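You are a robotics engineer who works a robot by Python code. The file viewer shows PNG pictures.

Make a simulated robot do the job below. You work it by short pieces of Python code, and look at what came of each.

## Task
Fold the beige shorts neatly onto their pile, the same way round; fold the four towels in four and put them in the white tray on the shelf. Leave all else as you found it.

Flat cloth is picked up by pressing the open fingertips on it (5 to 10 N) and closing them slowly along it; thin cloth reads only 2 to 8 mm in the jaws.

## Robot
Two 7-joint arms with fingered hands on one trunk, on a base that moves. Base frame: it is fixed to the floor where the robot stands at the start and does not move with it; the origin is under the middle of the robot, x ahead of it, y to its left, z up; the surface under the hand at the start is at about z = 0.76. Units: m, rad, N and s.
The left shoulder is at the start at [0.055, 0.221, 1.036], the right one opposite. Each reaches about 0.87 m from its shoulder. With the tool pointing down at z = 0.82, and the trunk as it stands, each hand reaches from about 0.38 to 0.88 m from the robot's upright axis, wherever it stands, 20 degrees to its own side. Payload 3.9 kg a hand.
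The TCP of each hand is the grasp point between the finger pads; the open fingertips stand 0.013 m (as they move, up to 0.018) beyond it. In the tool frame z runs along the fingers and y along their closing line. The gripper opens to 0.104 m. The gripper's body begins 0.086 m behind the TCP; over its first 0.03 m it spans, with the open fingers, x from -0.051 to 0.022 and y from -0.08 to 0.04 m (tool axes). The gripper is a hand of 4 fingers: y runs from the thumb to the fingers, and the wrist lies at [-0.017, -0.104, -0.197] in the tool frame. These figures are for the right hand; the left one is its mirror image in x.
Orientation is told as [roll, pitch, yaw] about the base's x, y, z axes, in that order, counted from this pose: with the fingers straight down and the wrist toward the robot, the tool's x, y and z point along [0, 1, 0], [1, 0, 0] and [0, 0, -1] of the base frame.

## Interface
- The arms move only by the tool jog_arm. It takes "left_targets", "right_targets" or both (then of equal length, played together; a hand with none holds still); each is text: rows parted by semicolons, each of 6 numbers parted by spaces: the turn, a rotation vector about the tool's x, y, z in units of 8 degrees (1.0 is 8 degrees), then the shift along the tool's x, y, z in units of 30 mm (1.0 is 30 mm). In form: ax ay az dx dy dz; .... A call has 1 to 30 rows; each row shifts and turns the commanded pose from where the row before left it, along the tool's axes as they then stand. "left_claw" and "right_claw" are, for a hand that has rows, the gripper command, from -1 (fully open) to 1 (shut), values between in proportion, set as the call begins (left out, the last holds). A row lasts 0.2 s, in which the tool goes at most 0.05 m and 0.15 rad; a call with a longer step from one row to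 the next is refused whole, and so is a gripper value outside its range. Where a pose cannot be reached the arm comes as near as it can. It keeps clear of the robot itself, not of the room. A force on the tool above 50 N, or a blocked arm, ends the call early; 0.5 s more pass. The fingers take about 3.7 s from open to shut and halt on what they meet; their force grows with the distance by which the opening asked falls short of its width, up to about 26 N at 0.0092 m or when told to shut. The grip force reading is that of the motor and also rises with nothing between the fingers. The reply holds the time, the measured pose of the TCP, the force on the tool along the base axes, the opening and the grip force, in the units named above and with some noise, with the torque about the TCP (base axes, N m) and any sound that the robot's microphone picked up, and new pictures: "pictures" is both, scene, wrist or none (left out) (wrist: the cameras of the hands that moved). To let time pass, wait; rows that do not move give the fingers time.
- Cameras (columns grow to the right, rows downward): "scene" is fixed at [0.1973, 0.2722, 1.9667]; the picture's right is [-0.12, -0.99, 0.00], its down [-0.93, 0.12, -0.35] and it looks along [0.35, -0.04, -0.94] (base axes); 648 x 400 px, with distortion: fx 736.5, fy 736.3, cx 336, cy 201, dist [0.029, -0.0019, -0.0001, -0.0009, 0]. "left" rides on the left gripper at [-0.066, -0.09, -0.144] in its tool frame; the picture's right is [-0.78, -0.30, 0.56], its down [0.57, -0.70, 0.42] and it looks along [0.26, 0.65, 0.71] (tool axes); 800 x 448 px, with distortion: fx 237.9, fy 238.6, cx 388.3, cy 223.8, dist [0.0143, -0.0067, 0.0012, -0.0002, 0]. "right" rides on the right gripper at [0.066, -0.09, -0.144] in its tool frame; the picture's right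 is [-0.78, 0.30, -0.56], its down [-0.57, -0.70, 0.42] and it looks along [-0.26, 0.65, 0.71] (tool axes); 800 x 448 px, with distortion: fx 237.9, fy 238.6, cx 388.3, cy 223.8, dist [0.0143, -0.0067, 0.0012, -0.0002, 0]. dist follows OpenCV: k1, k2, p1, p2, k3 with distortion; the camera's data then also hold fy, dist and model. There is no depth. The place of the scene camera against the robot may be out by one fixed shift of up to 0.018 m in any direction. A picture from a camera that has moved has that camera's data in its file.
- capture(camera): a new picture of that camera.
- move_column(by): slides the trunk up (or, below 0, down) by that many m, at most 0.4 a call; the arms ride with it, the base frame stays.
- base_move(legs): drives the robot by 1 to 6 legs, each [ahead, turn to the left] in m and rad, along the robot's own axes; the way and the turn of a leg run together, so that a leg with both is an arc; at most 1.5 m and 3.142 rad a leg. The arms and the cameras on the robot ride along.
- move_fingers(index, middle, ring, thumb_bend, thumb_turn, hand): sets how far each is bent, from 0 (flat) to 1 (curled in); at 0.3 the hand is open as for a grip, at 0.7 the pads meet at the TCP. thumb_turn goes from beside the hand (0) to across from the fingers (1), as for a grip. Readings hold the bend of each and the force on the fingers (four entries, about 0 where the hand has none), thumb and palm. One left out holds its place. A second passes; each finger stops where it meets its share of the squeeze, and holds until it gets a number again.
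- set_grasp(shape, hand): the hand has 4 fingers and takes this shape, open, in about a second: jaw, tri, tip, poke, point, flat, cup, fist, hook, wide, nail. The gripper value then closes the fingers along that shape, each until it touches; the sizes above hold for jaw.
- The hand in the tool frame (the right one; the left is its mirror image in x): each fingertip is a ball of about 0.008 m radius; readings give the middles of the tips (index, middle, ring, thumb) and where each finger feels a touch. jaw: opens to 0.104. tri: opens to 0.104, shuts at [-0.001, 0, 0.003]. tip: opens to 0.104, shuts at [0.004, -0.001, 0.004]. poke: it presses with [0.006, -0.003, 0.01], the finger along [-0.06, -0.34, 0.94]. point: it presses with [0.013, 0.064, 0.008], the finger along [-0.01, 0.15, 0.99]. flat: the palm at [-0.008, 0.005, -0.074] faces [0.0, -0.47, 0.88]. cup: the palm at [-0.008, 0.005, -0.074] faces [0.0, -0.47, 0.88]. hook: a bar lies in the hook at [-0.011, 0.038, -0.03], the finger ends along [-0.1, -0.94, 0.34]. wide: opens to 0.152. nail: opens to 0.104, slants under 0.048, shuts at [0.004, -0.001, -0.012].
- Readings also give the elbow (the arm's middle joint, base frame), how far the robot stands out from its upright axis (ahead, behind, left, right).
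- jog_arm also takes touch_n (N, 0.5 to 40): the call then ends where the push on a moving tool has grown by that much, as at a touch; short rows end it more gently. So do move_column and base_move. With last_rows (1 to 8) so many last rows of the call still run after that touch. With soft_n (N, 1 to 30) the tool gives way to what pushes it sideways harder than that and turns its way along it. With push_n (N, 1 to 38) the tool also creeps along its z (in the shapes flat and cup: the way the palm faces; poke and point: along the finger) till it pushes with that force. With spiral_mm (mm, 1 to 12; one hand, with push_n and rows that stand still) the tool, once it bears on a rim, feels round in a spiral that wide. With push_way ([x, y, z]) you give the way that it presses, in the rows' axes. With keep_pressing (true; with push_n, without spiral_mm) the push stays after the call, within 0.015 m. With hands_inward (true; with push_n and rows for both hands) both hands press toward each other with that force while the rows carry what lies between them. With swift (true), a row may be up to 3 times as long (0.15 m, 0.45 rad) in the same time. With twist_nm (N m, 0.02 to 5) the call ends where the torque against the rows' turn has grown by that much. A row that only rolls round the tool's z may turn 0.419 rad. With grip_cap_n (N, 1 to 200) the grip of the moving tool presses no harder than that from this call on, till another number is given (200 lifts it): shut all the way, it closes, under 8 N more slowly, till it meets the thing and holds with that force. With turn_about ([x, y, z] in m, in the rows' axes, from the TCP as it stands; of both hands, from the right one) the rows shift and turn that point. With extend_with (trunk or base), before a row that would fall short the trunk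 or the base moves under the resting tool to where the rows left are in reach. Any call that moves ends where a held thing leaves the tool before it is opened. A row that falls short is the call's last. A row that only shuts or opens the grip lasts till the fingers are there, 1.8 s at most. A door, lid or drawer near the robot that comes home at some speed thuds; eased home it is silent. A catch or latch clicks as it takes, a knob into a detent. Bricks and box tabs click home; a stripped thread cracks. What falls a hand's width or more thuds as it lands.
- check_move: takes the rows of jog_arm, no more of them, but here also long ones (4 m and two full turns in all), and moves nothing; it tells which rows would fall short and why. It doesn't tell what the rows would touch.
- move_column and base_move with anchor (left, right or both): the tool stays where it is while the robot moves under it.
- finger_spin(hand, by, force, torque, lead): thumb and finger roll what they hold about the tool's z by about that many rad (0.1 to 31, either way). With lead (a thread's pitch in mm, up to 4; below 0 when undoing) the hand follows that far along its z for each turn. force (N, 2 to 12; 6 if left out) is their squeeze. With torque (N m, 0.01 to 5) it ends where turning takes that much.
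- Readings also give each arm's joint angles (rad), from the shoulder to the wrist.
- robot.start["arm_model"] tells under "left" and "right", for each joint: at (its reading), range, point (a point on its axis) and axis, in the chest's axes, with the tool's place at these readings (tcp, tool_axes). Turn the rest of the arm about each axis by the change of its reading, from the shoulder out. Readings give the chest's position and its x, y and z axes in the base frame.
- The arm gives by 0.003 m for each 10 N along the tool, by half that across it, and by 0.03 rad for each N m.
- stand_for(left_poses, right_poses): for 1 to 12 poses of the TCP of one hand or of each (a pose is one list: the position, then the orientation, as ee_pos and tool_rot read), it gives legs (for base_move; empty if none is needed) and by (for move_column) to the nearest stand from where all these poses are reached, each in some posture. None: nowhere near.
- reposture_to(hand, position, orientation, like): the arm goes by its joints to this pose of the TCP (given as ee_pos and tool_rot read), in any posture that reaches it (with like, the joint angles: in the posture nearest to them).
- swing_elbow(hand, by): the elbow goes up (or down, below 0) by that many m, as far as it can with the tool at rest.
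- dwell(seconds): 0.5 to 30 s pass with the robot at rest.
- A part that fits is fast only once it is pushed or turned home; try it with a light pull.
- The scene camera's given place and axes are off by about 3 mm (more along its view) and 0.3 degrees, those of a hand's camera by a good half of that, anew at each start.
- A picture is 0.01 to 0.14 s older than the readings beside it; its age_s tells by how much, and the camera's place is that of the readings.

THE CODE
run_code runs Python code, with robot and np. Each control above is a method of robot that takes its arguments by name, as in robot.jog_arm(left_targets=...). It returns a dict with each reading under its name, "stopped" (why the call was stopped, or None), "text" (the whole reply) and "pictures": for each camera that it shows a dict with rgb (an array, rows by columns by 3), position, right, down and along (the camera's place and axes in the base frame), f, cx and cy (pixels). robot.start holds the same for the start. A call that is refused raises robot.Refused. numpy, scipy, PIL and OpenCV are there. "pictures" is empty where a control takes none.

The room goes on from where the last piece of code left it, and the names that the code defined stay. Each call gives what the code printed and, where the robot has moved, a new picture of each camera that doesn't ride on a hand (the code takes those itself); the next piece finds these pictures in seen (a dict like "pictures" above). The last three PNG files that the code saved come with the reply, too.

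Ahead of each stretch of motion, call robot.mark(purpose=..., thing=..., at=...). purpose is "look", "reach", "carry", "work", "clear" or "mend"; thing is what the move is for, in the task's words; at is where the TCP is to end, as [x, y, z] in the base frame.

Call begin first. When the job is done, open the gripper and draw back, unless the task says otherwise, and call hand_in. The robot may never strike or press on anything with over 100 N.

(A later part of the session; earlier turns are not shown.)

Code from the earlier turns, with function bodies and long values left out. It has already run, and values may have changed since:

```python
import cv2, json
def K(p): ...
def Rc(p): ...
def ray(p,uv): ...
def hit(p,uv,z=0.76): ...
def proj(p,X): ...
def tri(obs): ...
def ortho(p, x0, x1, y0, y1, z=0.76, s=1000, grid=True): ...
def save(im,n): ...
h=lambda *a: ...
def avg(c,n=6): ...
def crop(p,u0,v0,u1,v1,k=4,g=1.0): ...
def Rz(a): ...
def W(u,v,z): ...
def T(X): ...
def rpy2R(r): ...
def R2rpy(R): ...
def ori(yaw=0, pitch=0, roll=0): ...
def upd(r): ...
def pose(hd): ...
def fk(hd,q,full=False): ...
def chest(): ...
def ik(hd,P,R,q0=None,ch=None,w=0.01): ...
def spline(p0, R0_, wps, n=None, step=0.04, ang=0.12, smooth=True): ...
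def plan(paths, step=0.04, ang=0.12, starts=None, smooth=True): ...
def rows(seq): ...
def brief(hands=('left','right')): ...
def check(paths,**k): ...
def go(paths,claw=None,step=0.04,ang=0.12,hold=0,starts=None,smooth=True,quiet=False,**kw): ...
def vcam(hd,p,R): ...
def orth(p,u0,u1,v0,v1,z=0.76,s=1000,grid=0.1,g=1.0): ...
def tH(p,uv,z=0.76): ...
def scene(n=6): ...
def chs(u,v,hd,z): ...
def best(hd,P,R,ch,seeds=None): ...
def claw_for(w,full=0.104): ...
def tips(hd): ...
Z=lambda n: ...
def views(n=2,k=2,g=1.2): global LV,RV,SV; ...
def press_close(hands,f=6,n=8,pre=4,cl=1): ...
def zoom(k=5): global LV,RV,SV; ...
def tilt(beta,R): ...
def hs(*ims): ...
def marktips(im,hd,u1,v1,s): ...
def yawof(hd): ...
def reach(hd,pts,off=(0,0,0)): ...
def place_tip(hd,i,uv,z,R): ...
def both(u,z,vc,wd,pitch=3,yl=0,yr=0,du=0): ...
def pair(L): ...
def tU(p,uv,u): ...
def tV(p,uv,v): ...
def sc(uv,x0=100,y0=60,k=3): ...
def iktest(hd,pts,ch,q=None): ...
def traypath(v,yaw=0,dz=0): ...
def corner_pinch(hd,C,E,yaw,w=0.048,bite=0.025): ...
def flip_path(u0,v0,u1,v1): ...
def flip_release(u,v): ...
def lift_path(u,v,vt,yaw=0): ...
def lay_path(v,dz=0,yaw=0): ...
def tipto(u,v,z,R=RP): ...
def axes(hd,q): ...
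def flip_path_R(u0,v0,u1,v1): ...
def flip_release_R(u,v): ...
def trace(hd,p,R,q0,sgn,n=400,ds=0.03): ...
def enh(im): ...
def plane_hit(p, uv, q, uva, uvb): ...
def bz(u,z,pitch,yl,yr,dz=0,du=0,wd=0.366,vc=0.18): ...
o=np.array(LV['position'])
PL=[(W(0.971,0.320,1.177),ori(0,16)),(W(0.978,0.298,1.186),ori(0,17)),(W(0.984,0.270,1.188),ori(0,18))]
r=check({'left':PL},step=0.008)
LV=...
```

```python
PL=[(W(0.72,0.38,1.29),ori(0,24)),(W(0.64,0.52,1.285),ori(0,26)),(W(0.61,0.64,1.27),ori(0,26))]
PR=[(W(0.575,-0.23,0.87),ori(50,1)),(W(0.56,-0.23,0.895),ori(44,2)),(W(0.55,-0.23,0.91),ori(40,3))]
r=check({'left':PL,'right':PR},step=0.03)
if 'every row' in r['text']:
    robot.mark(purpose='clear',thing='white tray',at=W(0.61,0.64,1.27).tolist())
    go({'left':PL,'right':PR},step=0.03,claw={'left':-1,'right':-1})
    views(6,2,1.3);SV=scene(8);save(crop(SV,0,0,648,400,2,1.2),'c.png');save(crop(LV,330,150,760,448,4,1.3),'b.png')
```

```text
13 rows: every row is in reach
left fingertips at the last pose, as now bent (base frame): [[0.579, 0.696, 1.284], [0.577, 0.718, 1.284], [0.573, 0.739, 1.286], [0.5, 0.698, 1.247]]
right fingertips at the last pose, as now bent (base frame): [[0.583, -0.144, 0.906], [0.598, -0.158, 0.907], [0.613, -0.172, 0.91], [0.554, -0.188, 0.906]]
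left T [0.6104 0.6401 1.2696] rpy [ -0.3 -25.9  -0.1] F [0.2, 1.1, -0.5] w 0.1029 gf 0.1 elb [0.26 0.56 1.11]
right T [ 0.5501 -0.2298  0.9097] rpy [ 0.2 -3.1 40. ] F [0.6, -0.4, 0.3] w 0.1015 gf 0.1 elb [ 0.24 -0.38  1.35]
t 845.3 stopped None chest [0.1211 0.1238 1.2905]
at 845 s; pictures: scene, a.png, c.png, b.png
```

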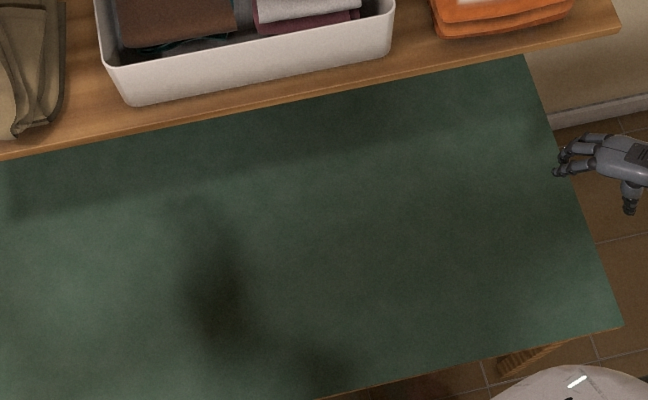

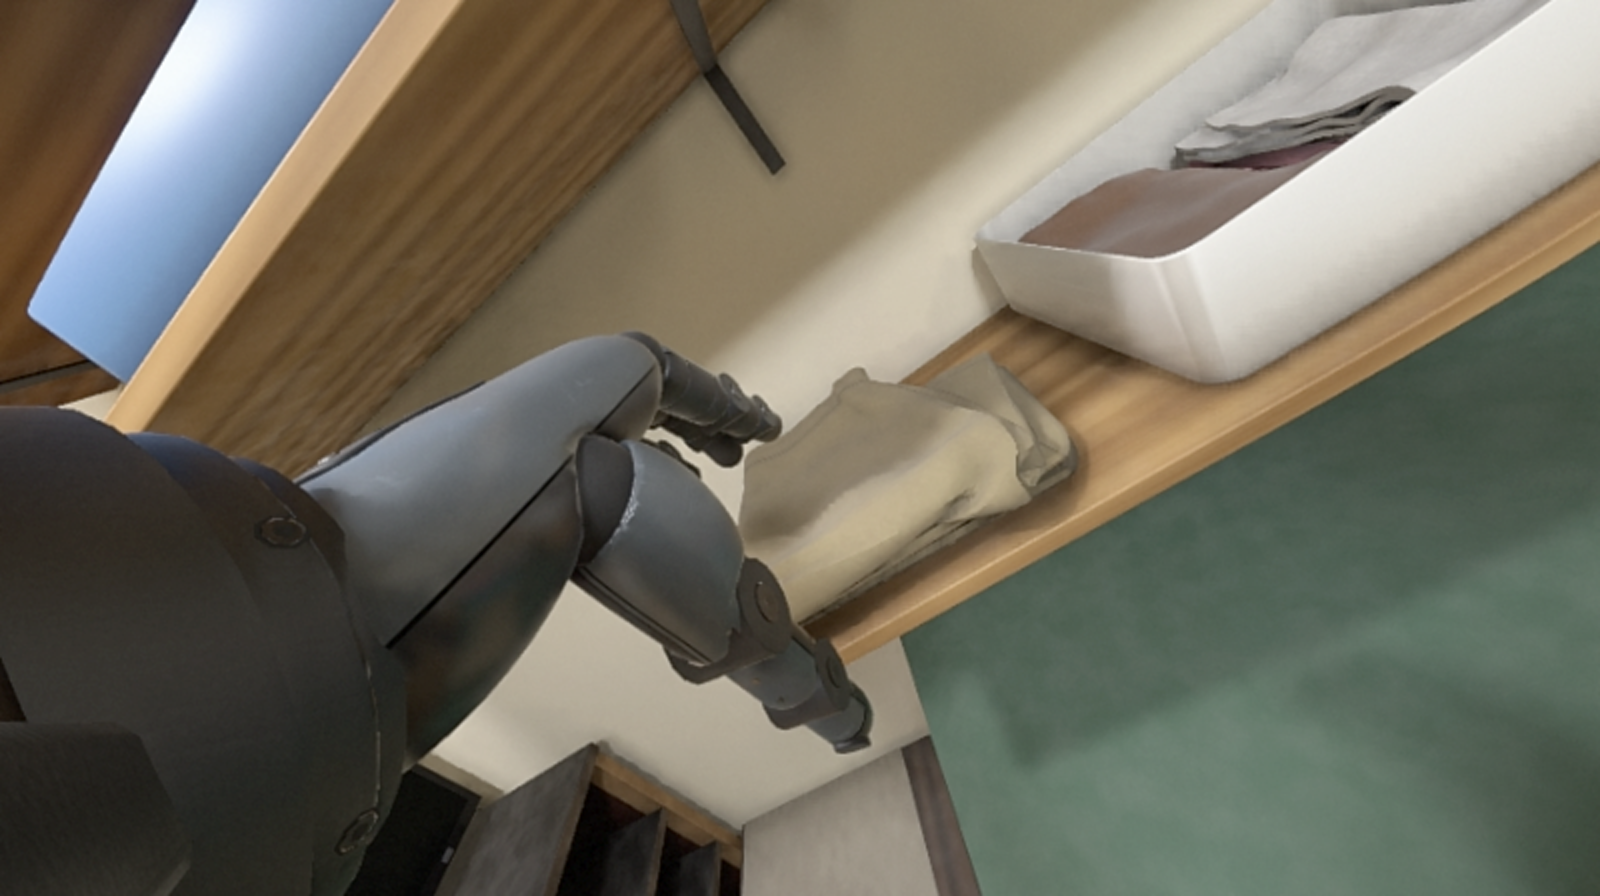

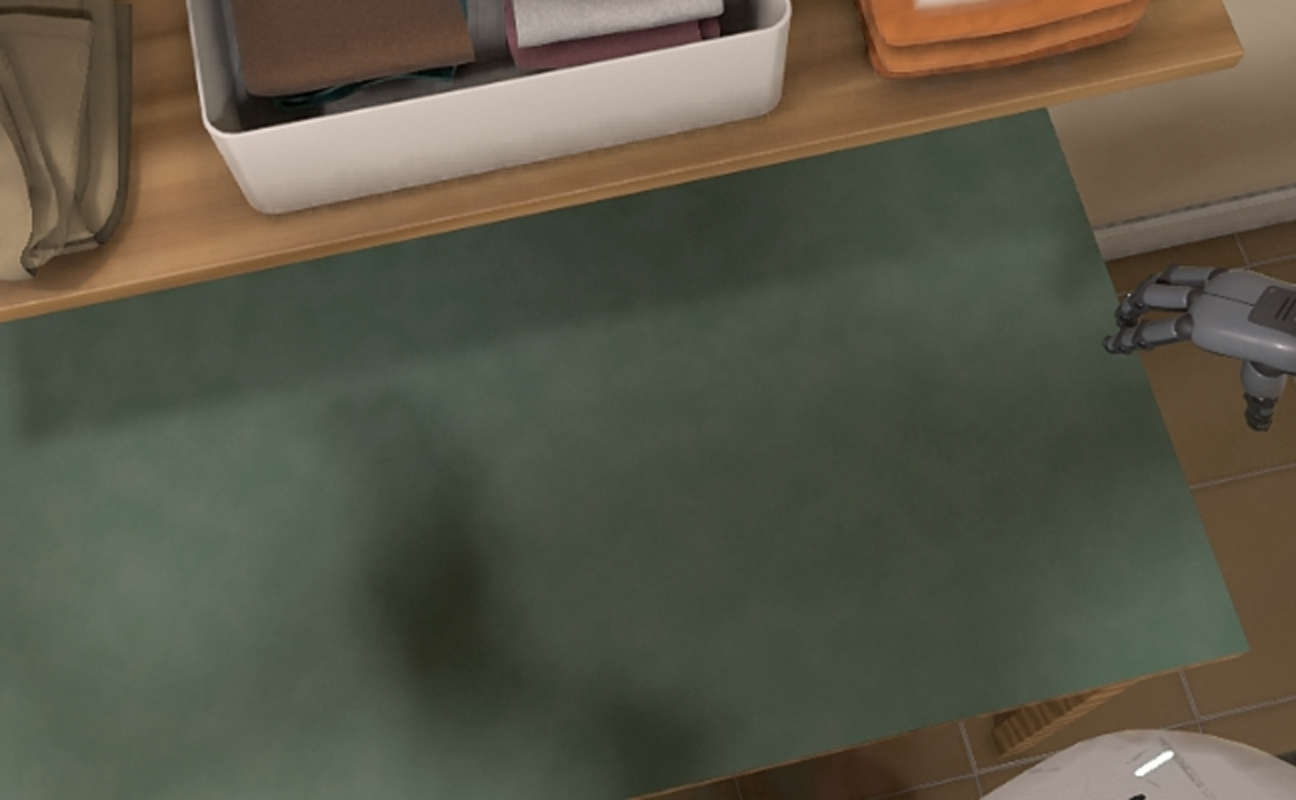

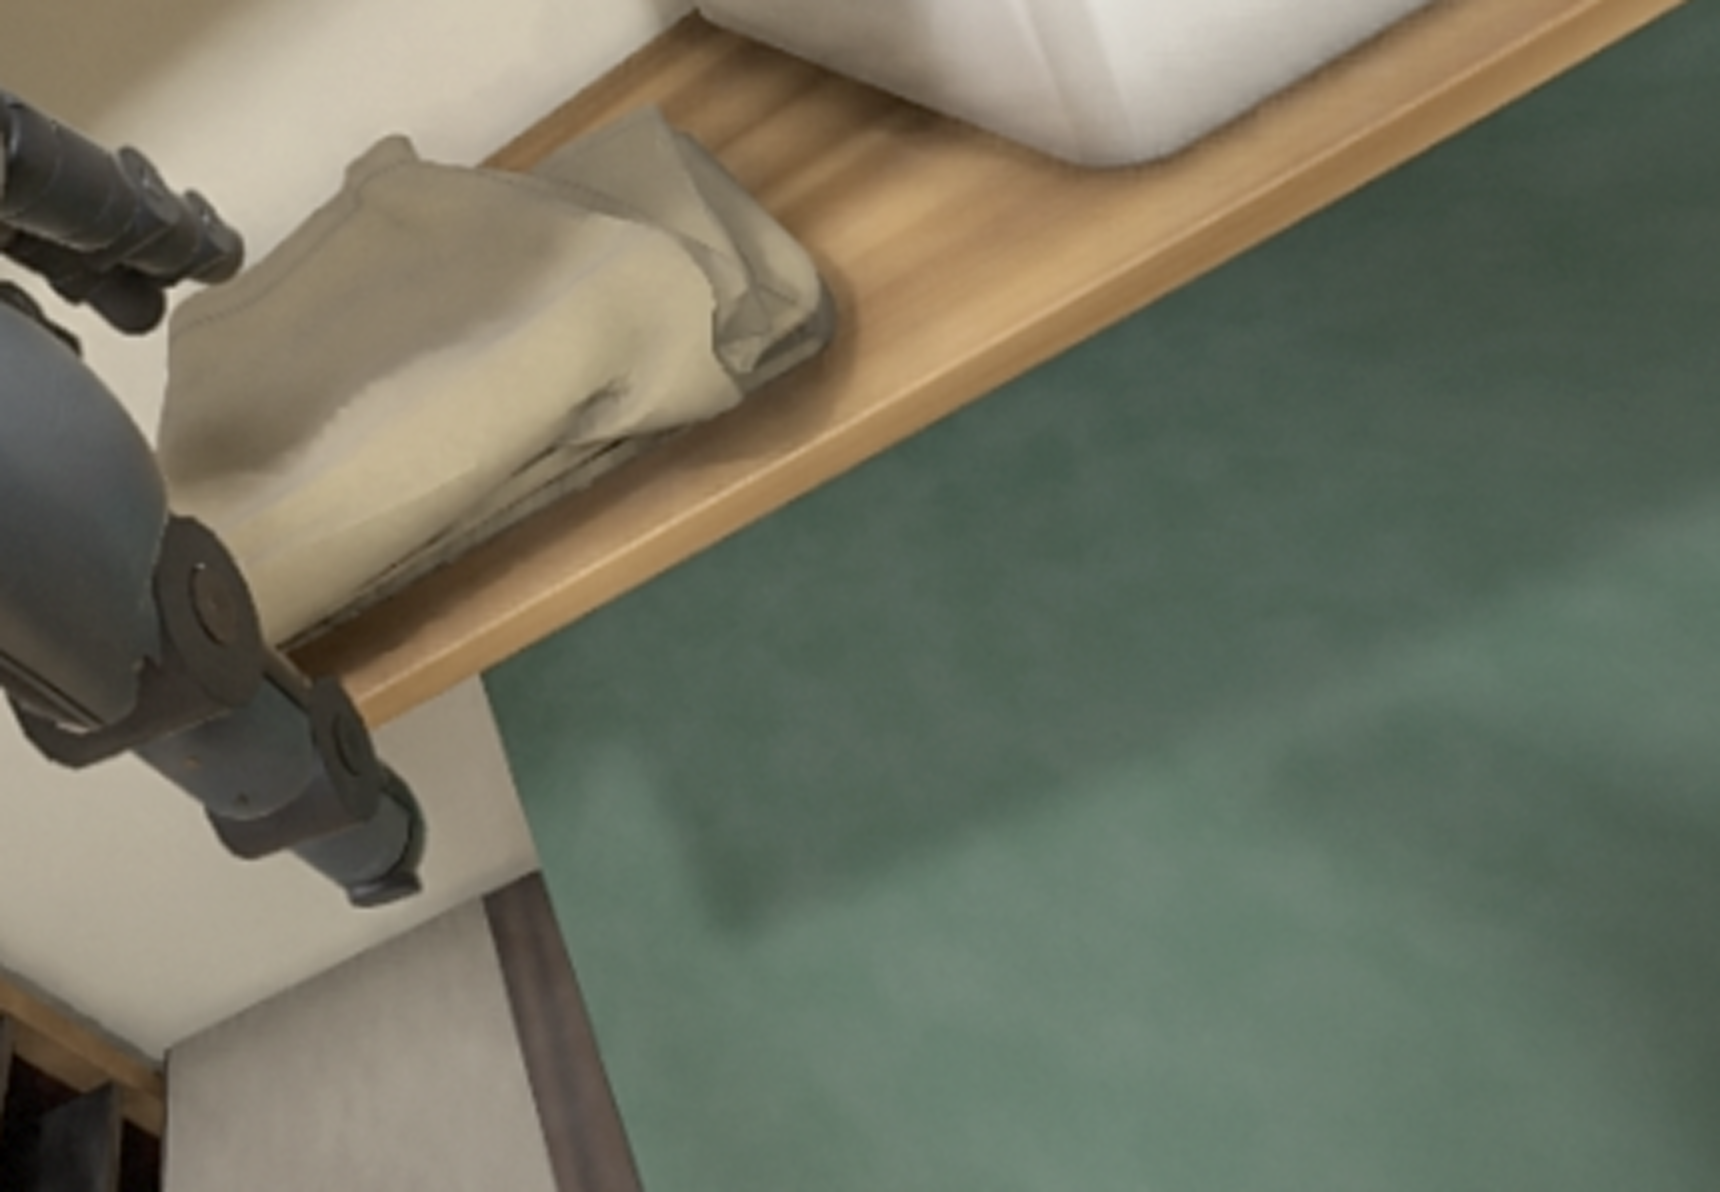

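```python
S0=robot.start['pictures']['scene']['rgb']
a=cv2.resize(S0[:170],None,fx=2.4,fy=2.4,interpolation=cv2.INTER_CUBIC);b=cv2.resize(SV['rgb'][:170],None,fx=2.4,fy=2.4,interpolation=cv2.INTER_CUBIC)
save(np.vstack([a,b]),'c.png')
g=lambda im,x0,y0,x1,y1: cv2.cvtColor(np.ascontiguousarray(im[y0:y1,x0:x1]),cv2.COLOR_RGB2GRAY).astype(np.float32)
for nm,bx in [('tray L',(95,55,160,115)),('tray R',(350,25,410,70)),('shirts',(420,0,590,50))]:
    print(nm,cv2.phaseCorrelate(g(S0,*bx),g(SV['rgb'],*bx)))
brief()
```

```text
tray L ((0.05018511030692707, -0.0513121050937535), 0.9817550762935922)
tray R ((-0.025954314201694473, 0.5032547037120594), 0.9918174339223791)
shirts ((0.014693464040632875, -0.042577005283000346), 0.9201420124901666)
left T [0.6104 0.6401 1.2696] rpy [ -0.3 -25.9  -0.1] F [0.2, 1.1, -0.5] w 0.1029 gf 0.1 elb [0.26 0.56 1.11]
right T [ 0.5501 -0.2298  0.9097] rpy [ 0.2 -3.1 40. ] F [0.6, -0.4, 0.3] w 0.1015 gf 0.1 elb [ 0.24 -0.38  1.35]
t 845.3 stopped None chest [0.1211 0.1238 1.2905]
at 845 s; pictures: c.png
```

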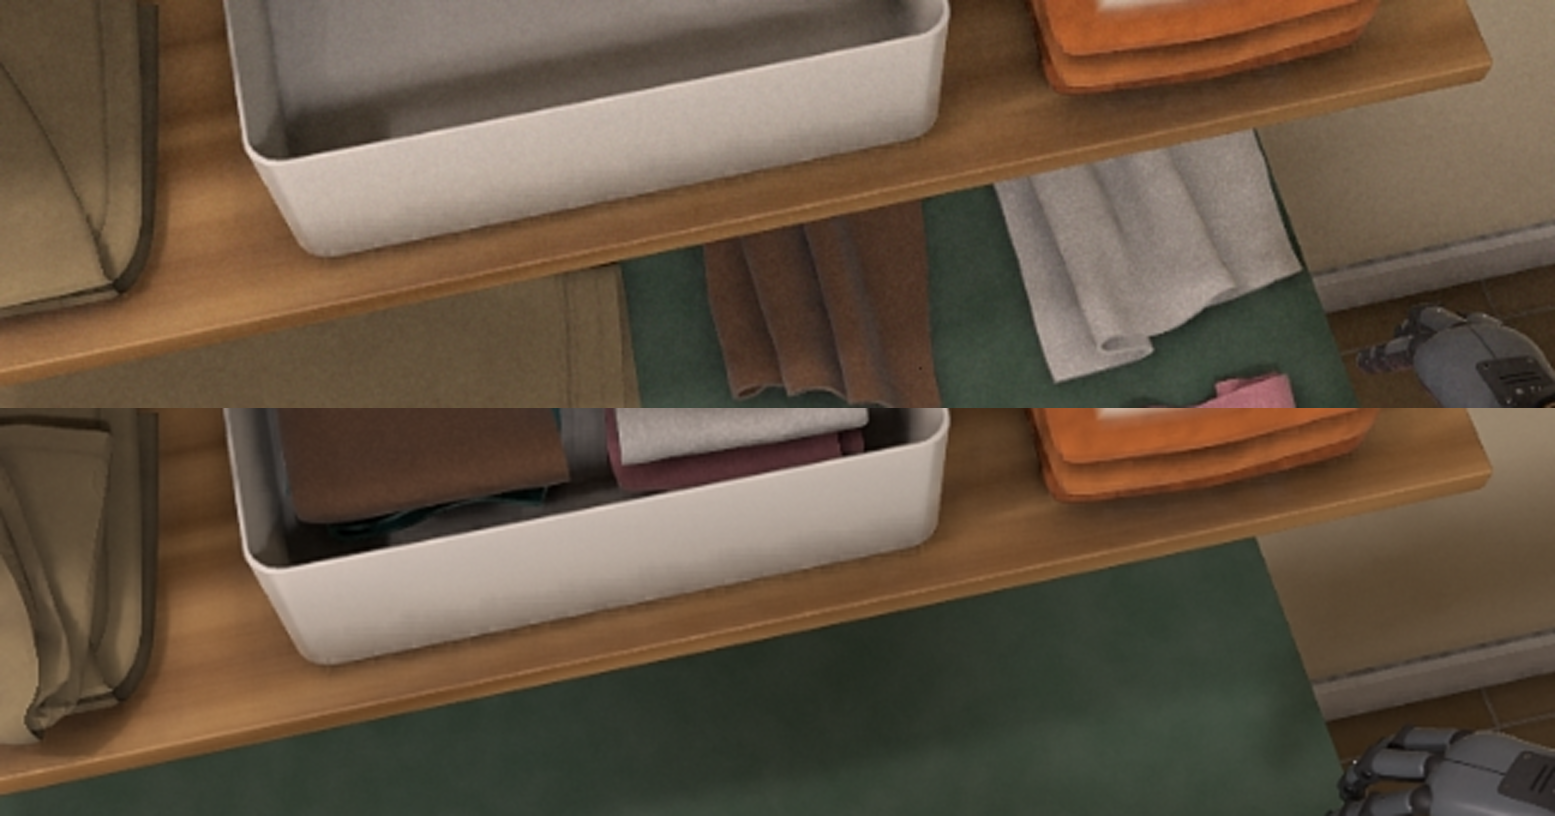

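```python
from PIL import Image
for cam in ("scene","left","right"):
    r = robot.capture(camera=cam)
    p = r["pictures"][cam]
    im = Image.fromarray(np.asarray(p["rgb"]).astype(np.uint8))
    im = im.resize((im.width*2, im.height*2), Image.LANCZOS)
    im.save(f"final_{cam}.png")
print(r["text"][:1500])
```

```text
taken
at 845 s; pictures: final_scene.png, final_left.png, final_right.png
```

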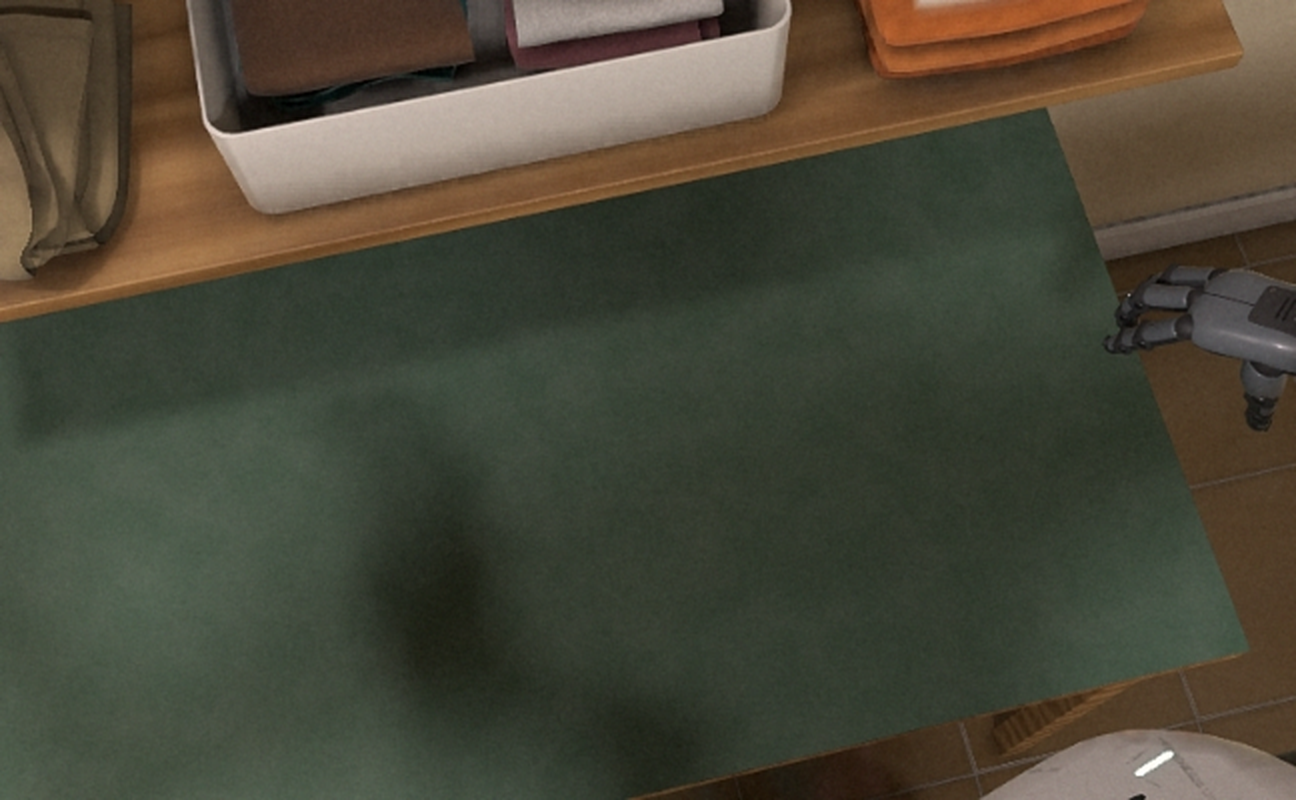

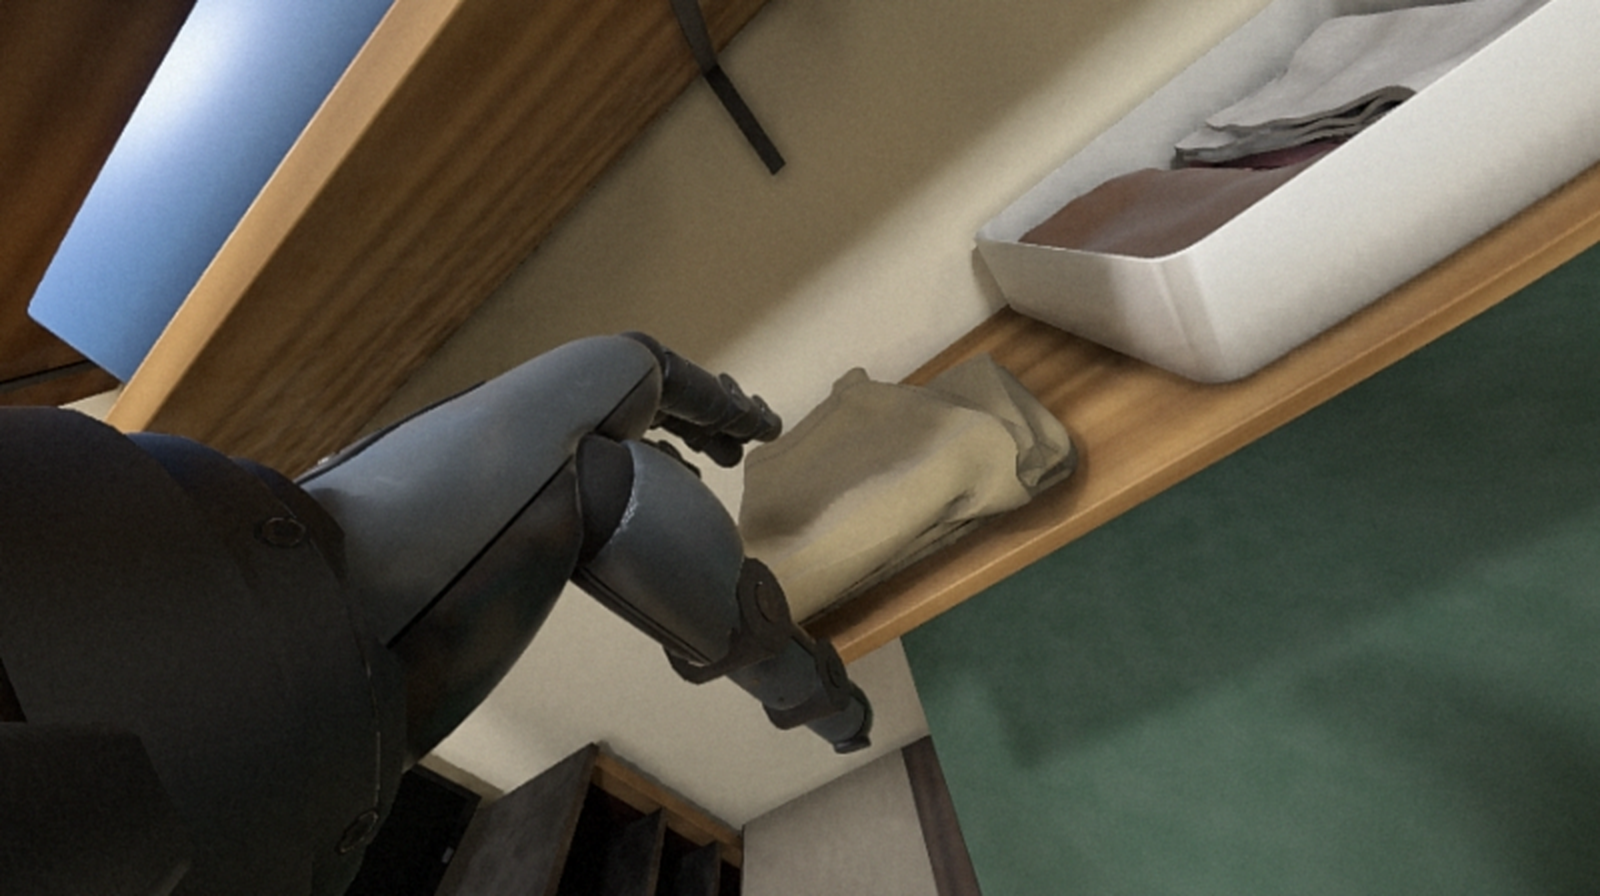

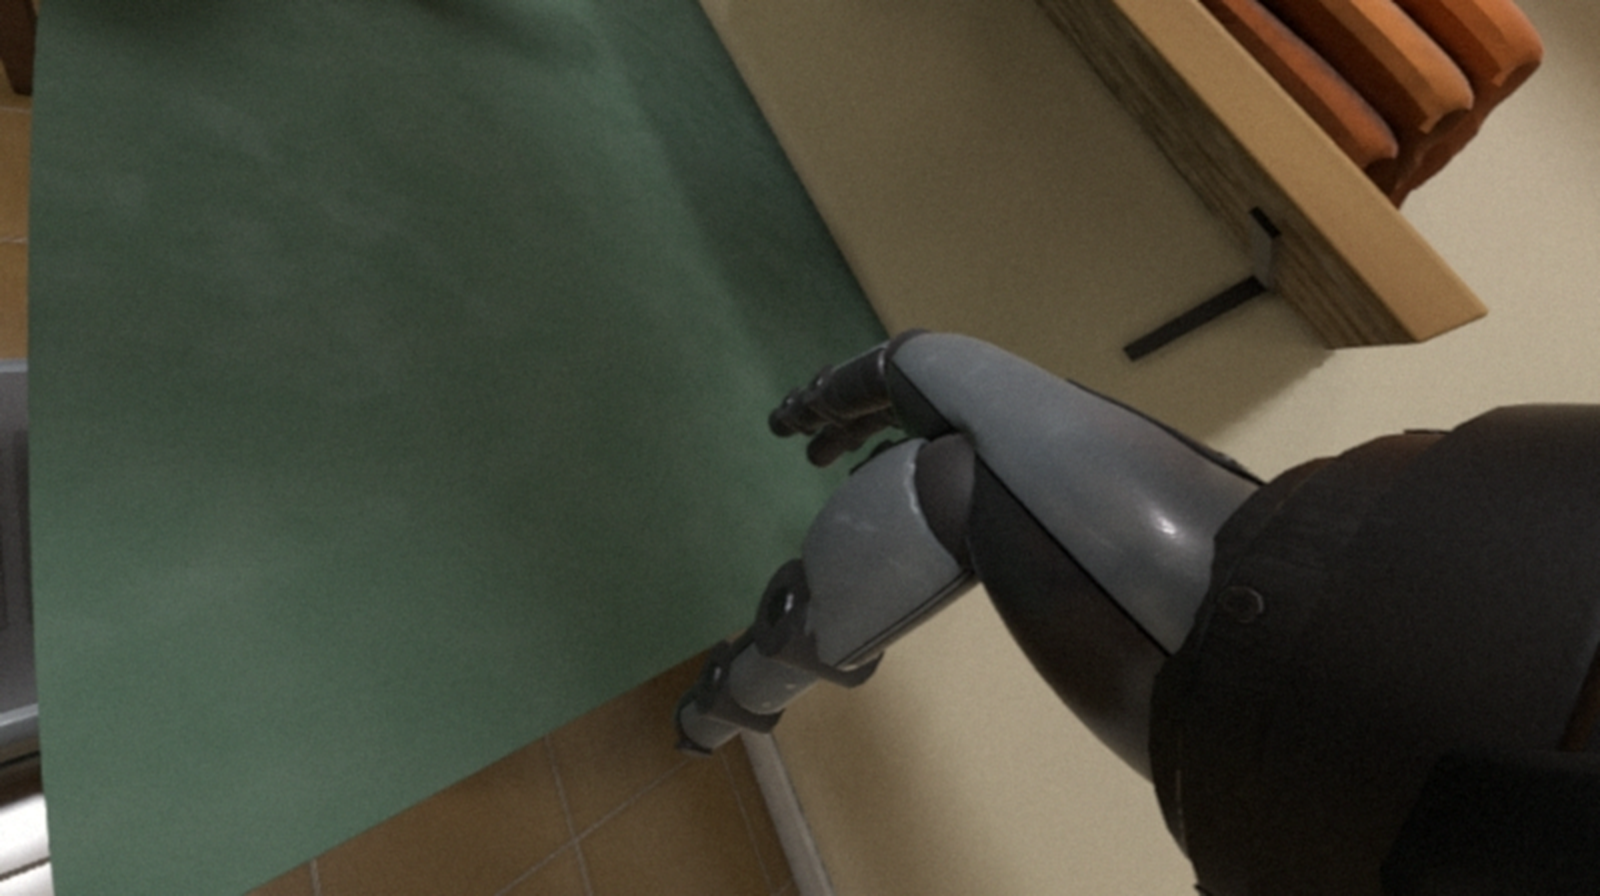

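Request:
hand_in()

```text
Handed in.
```

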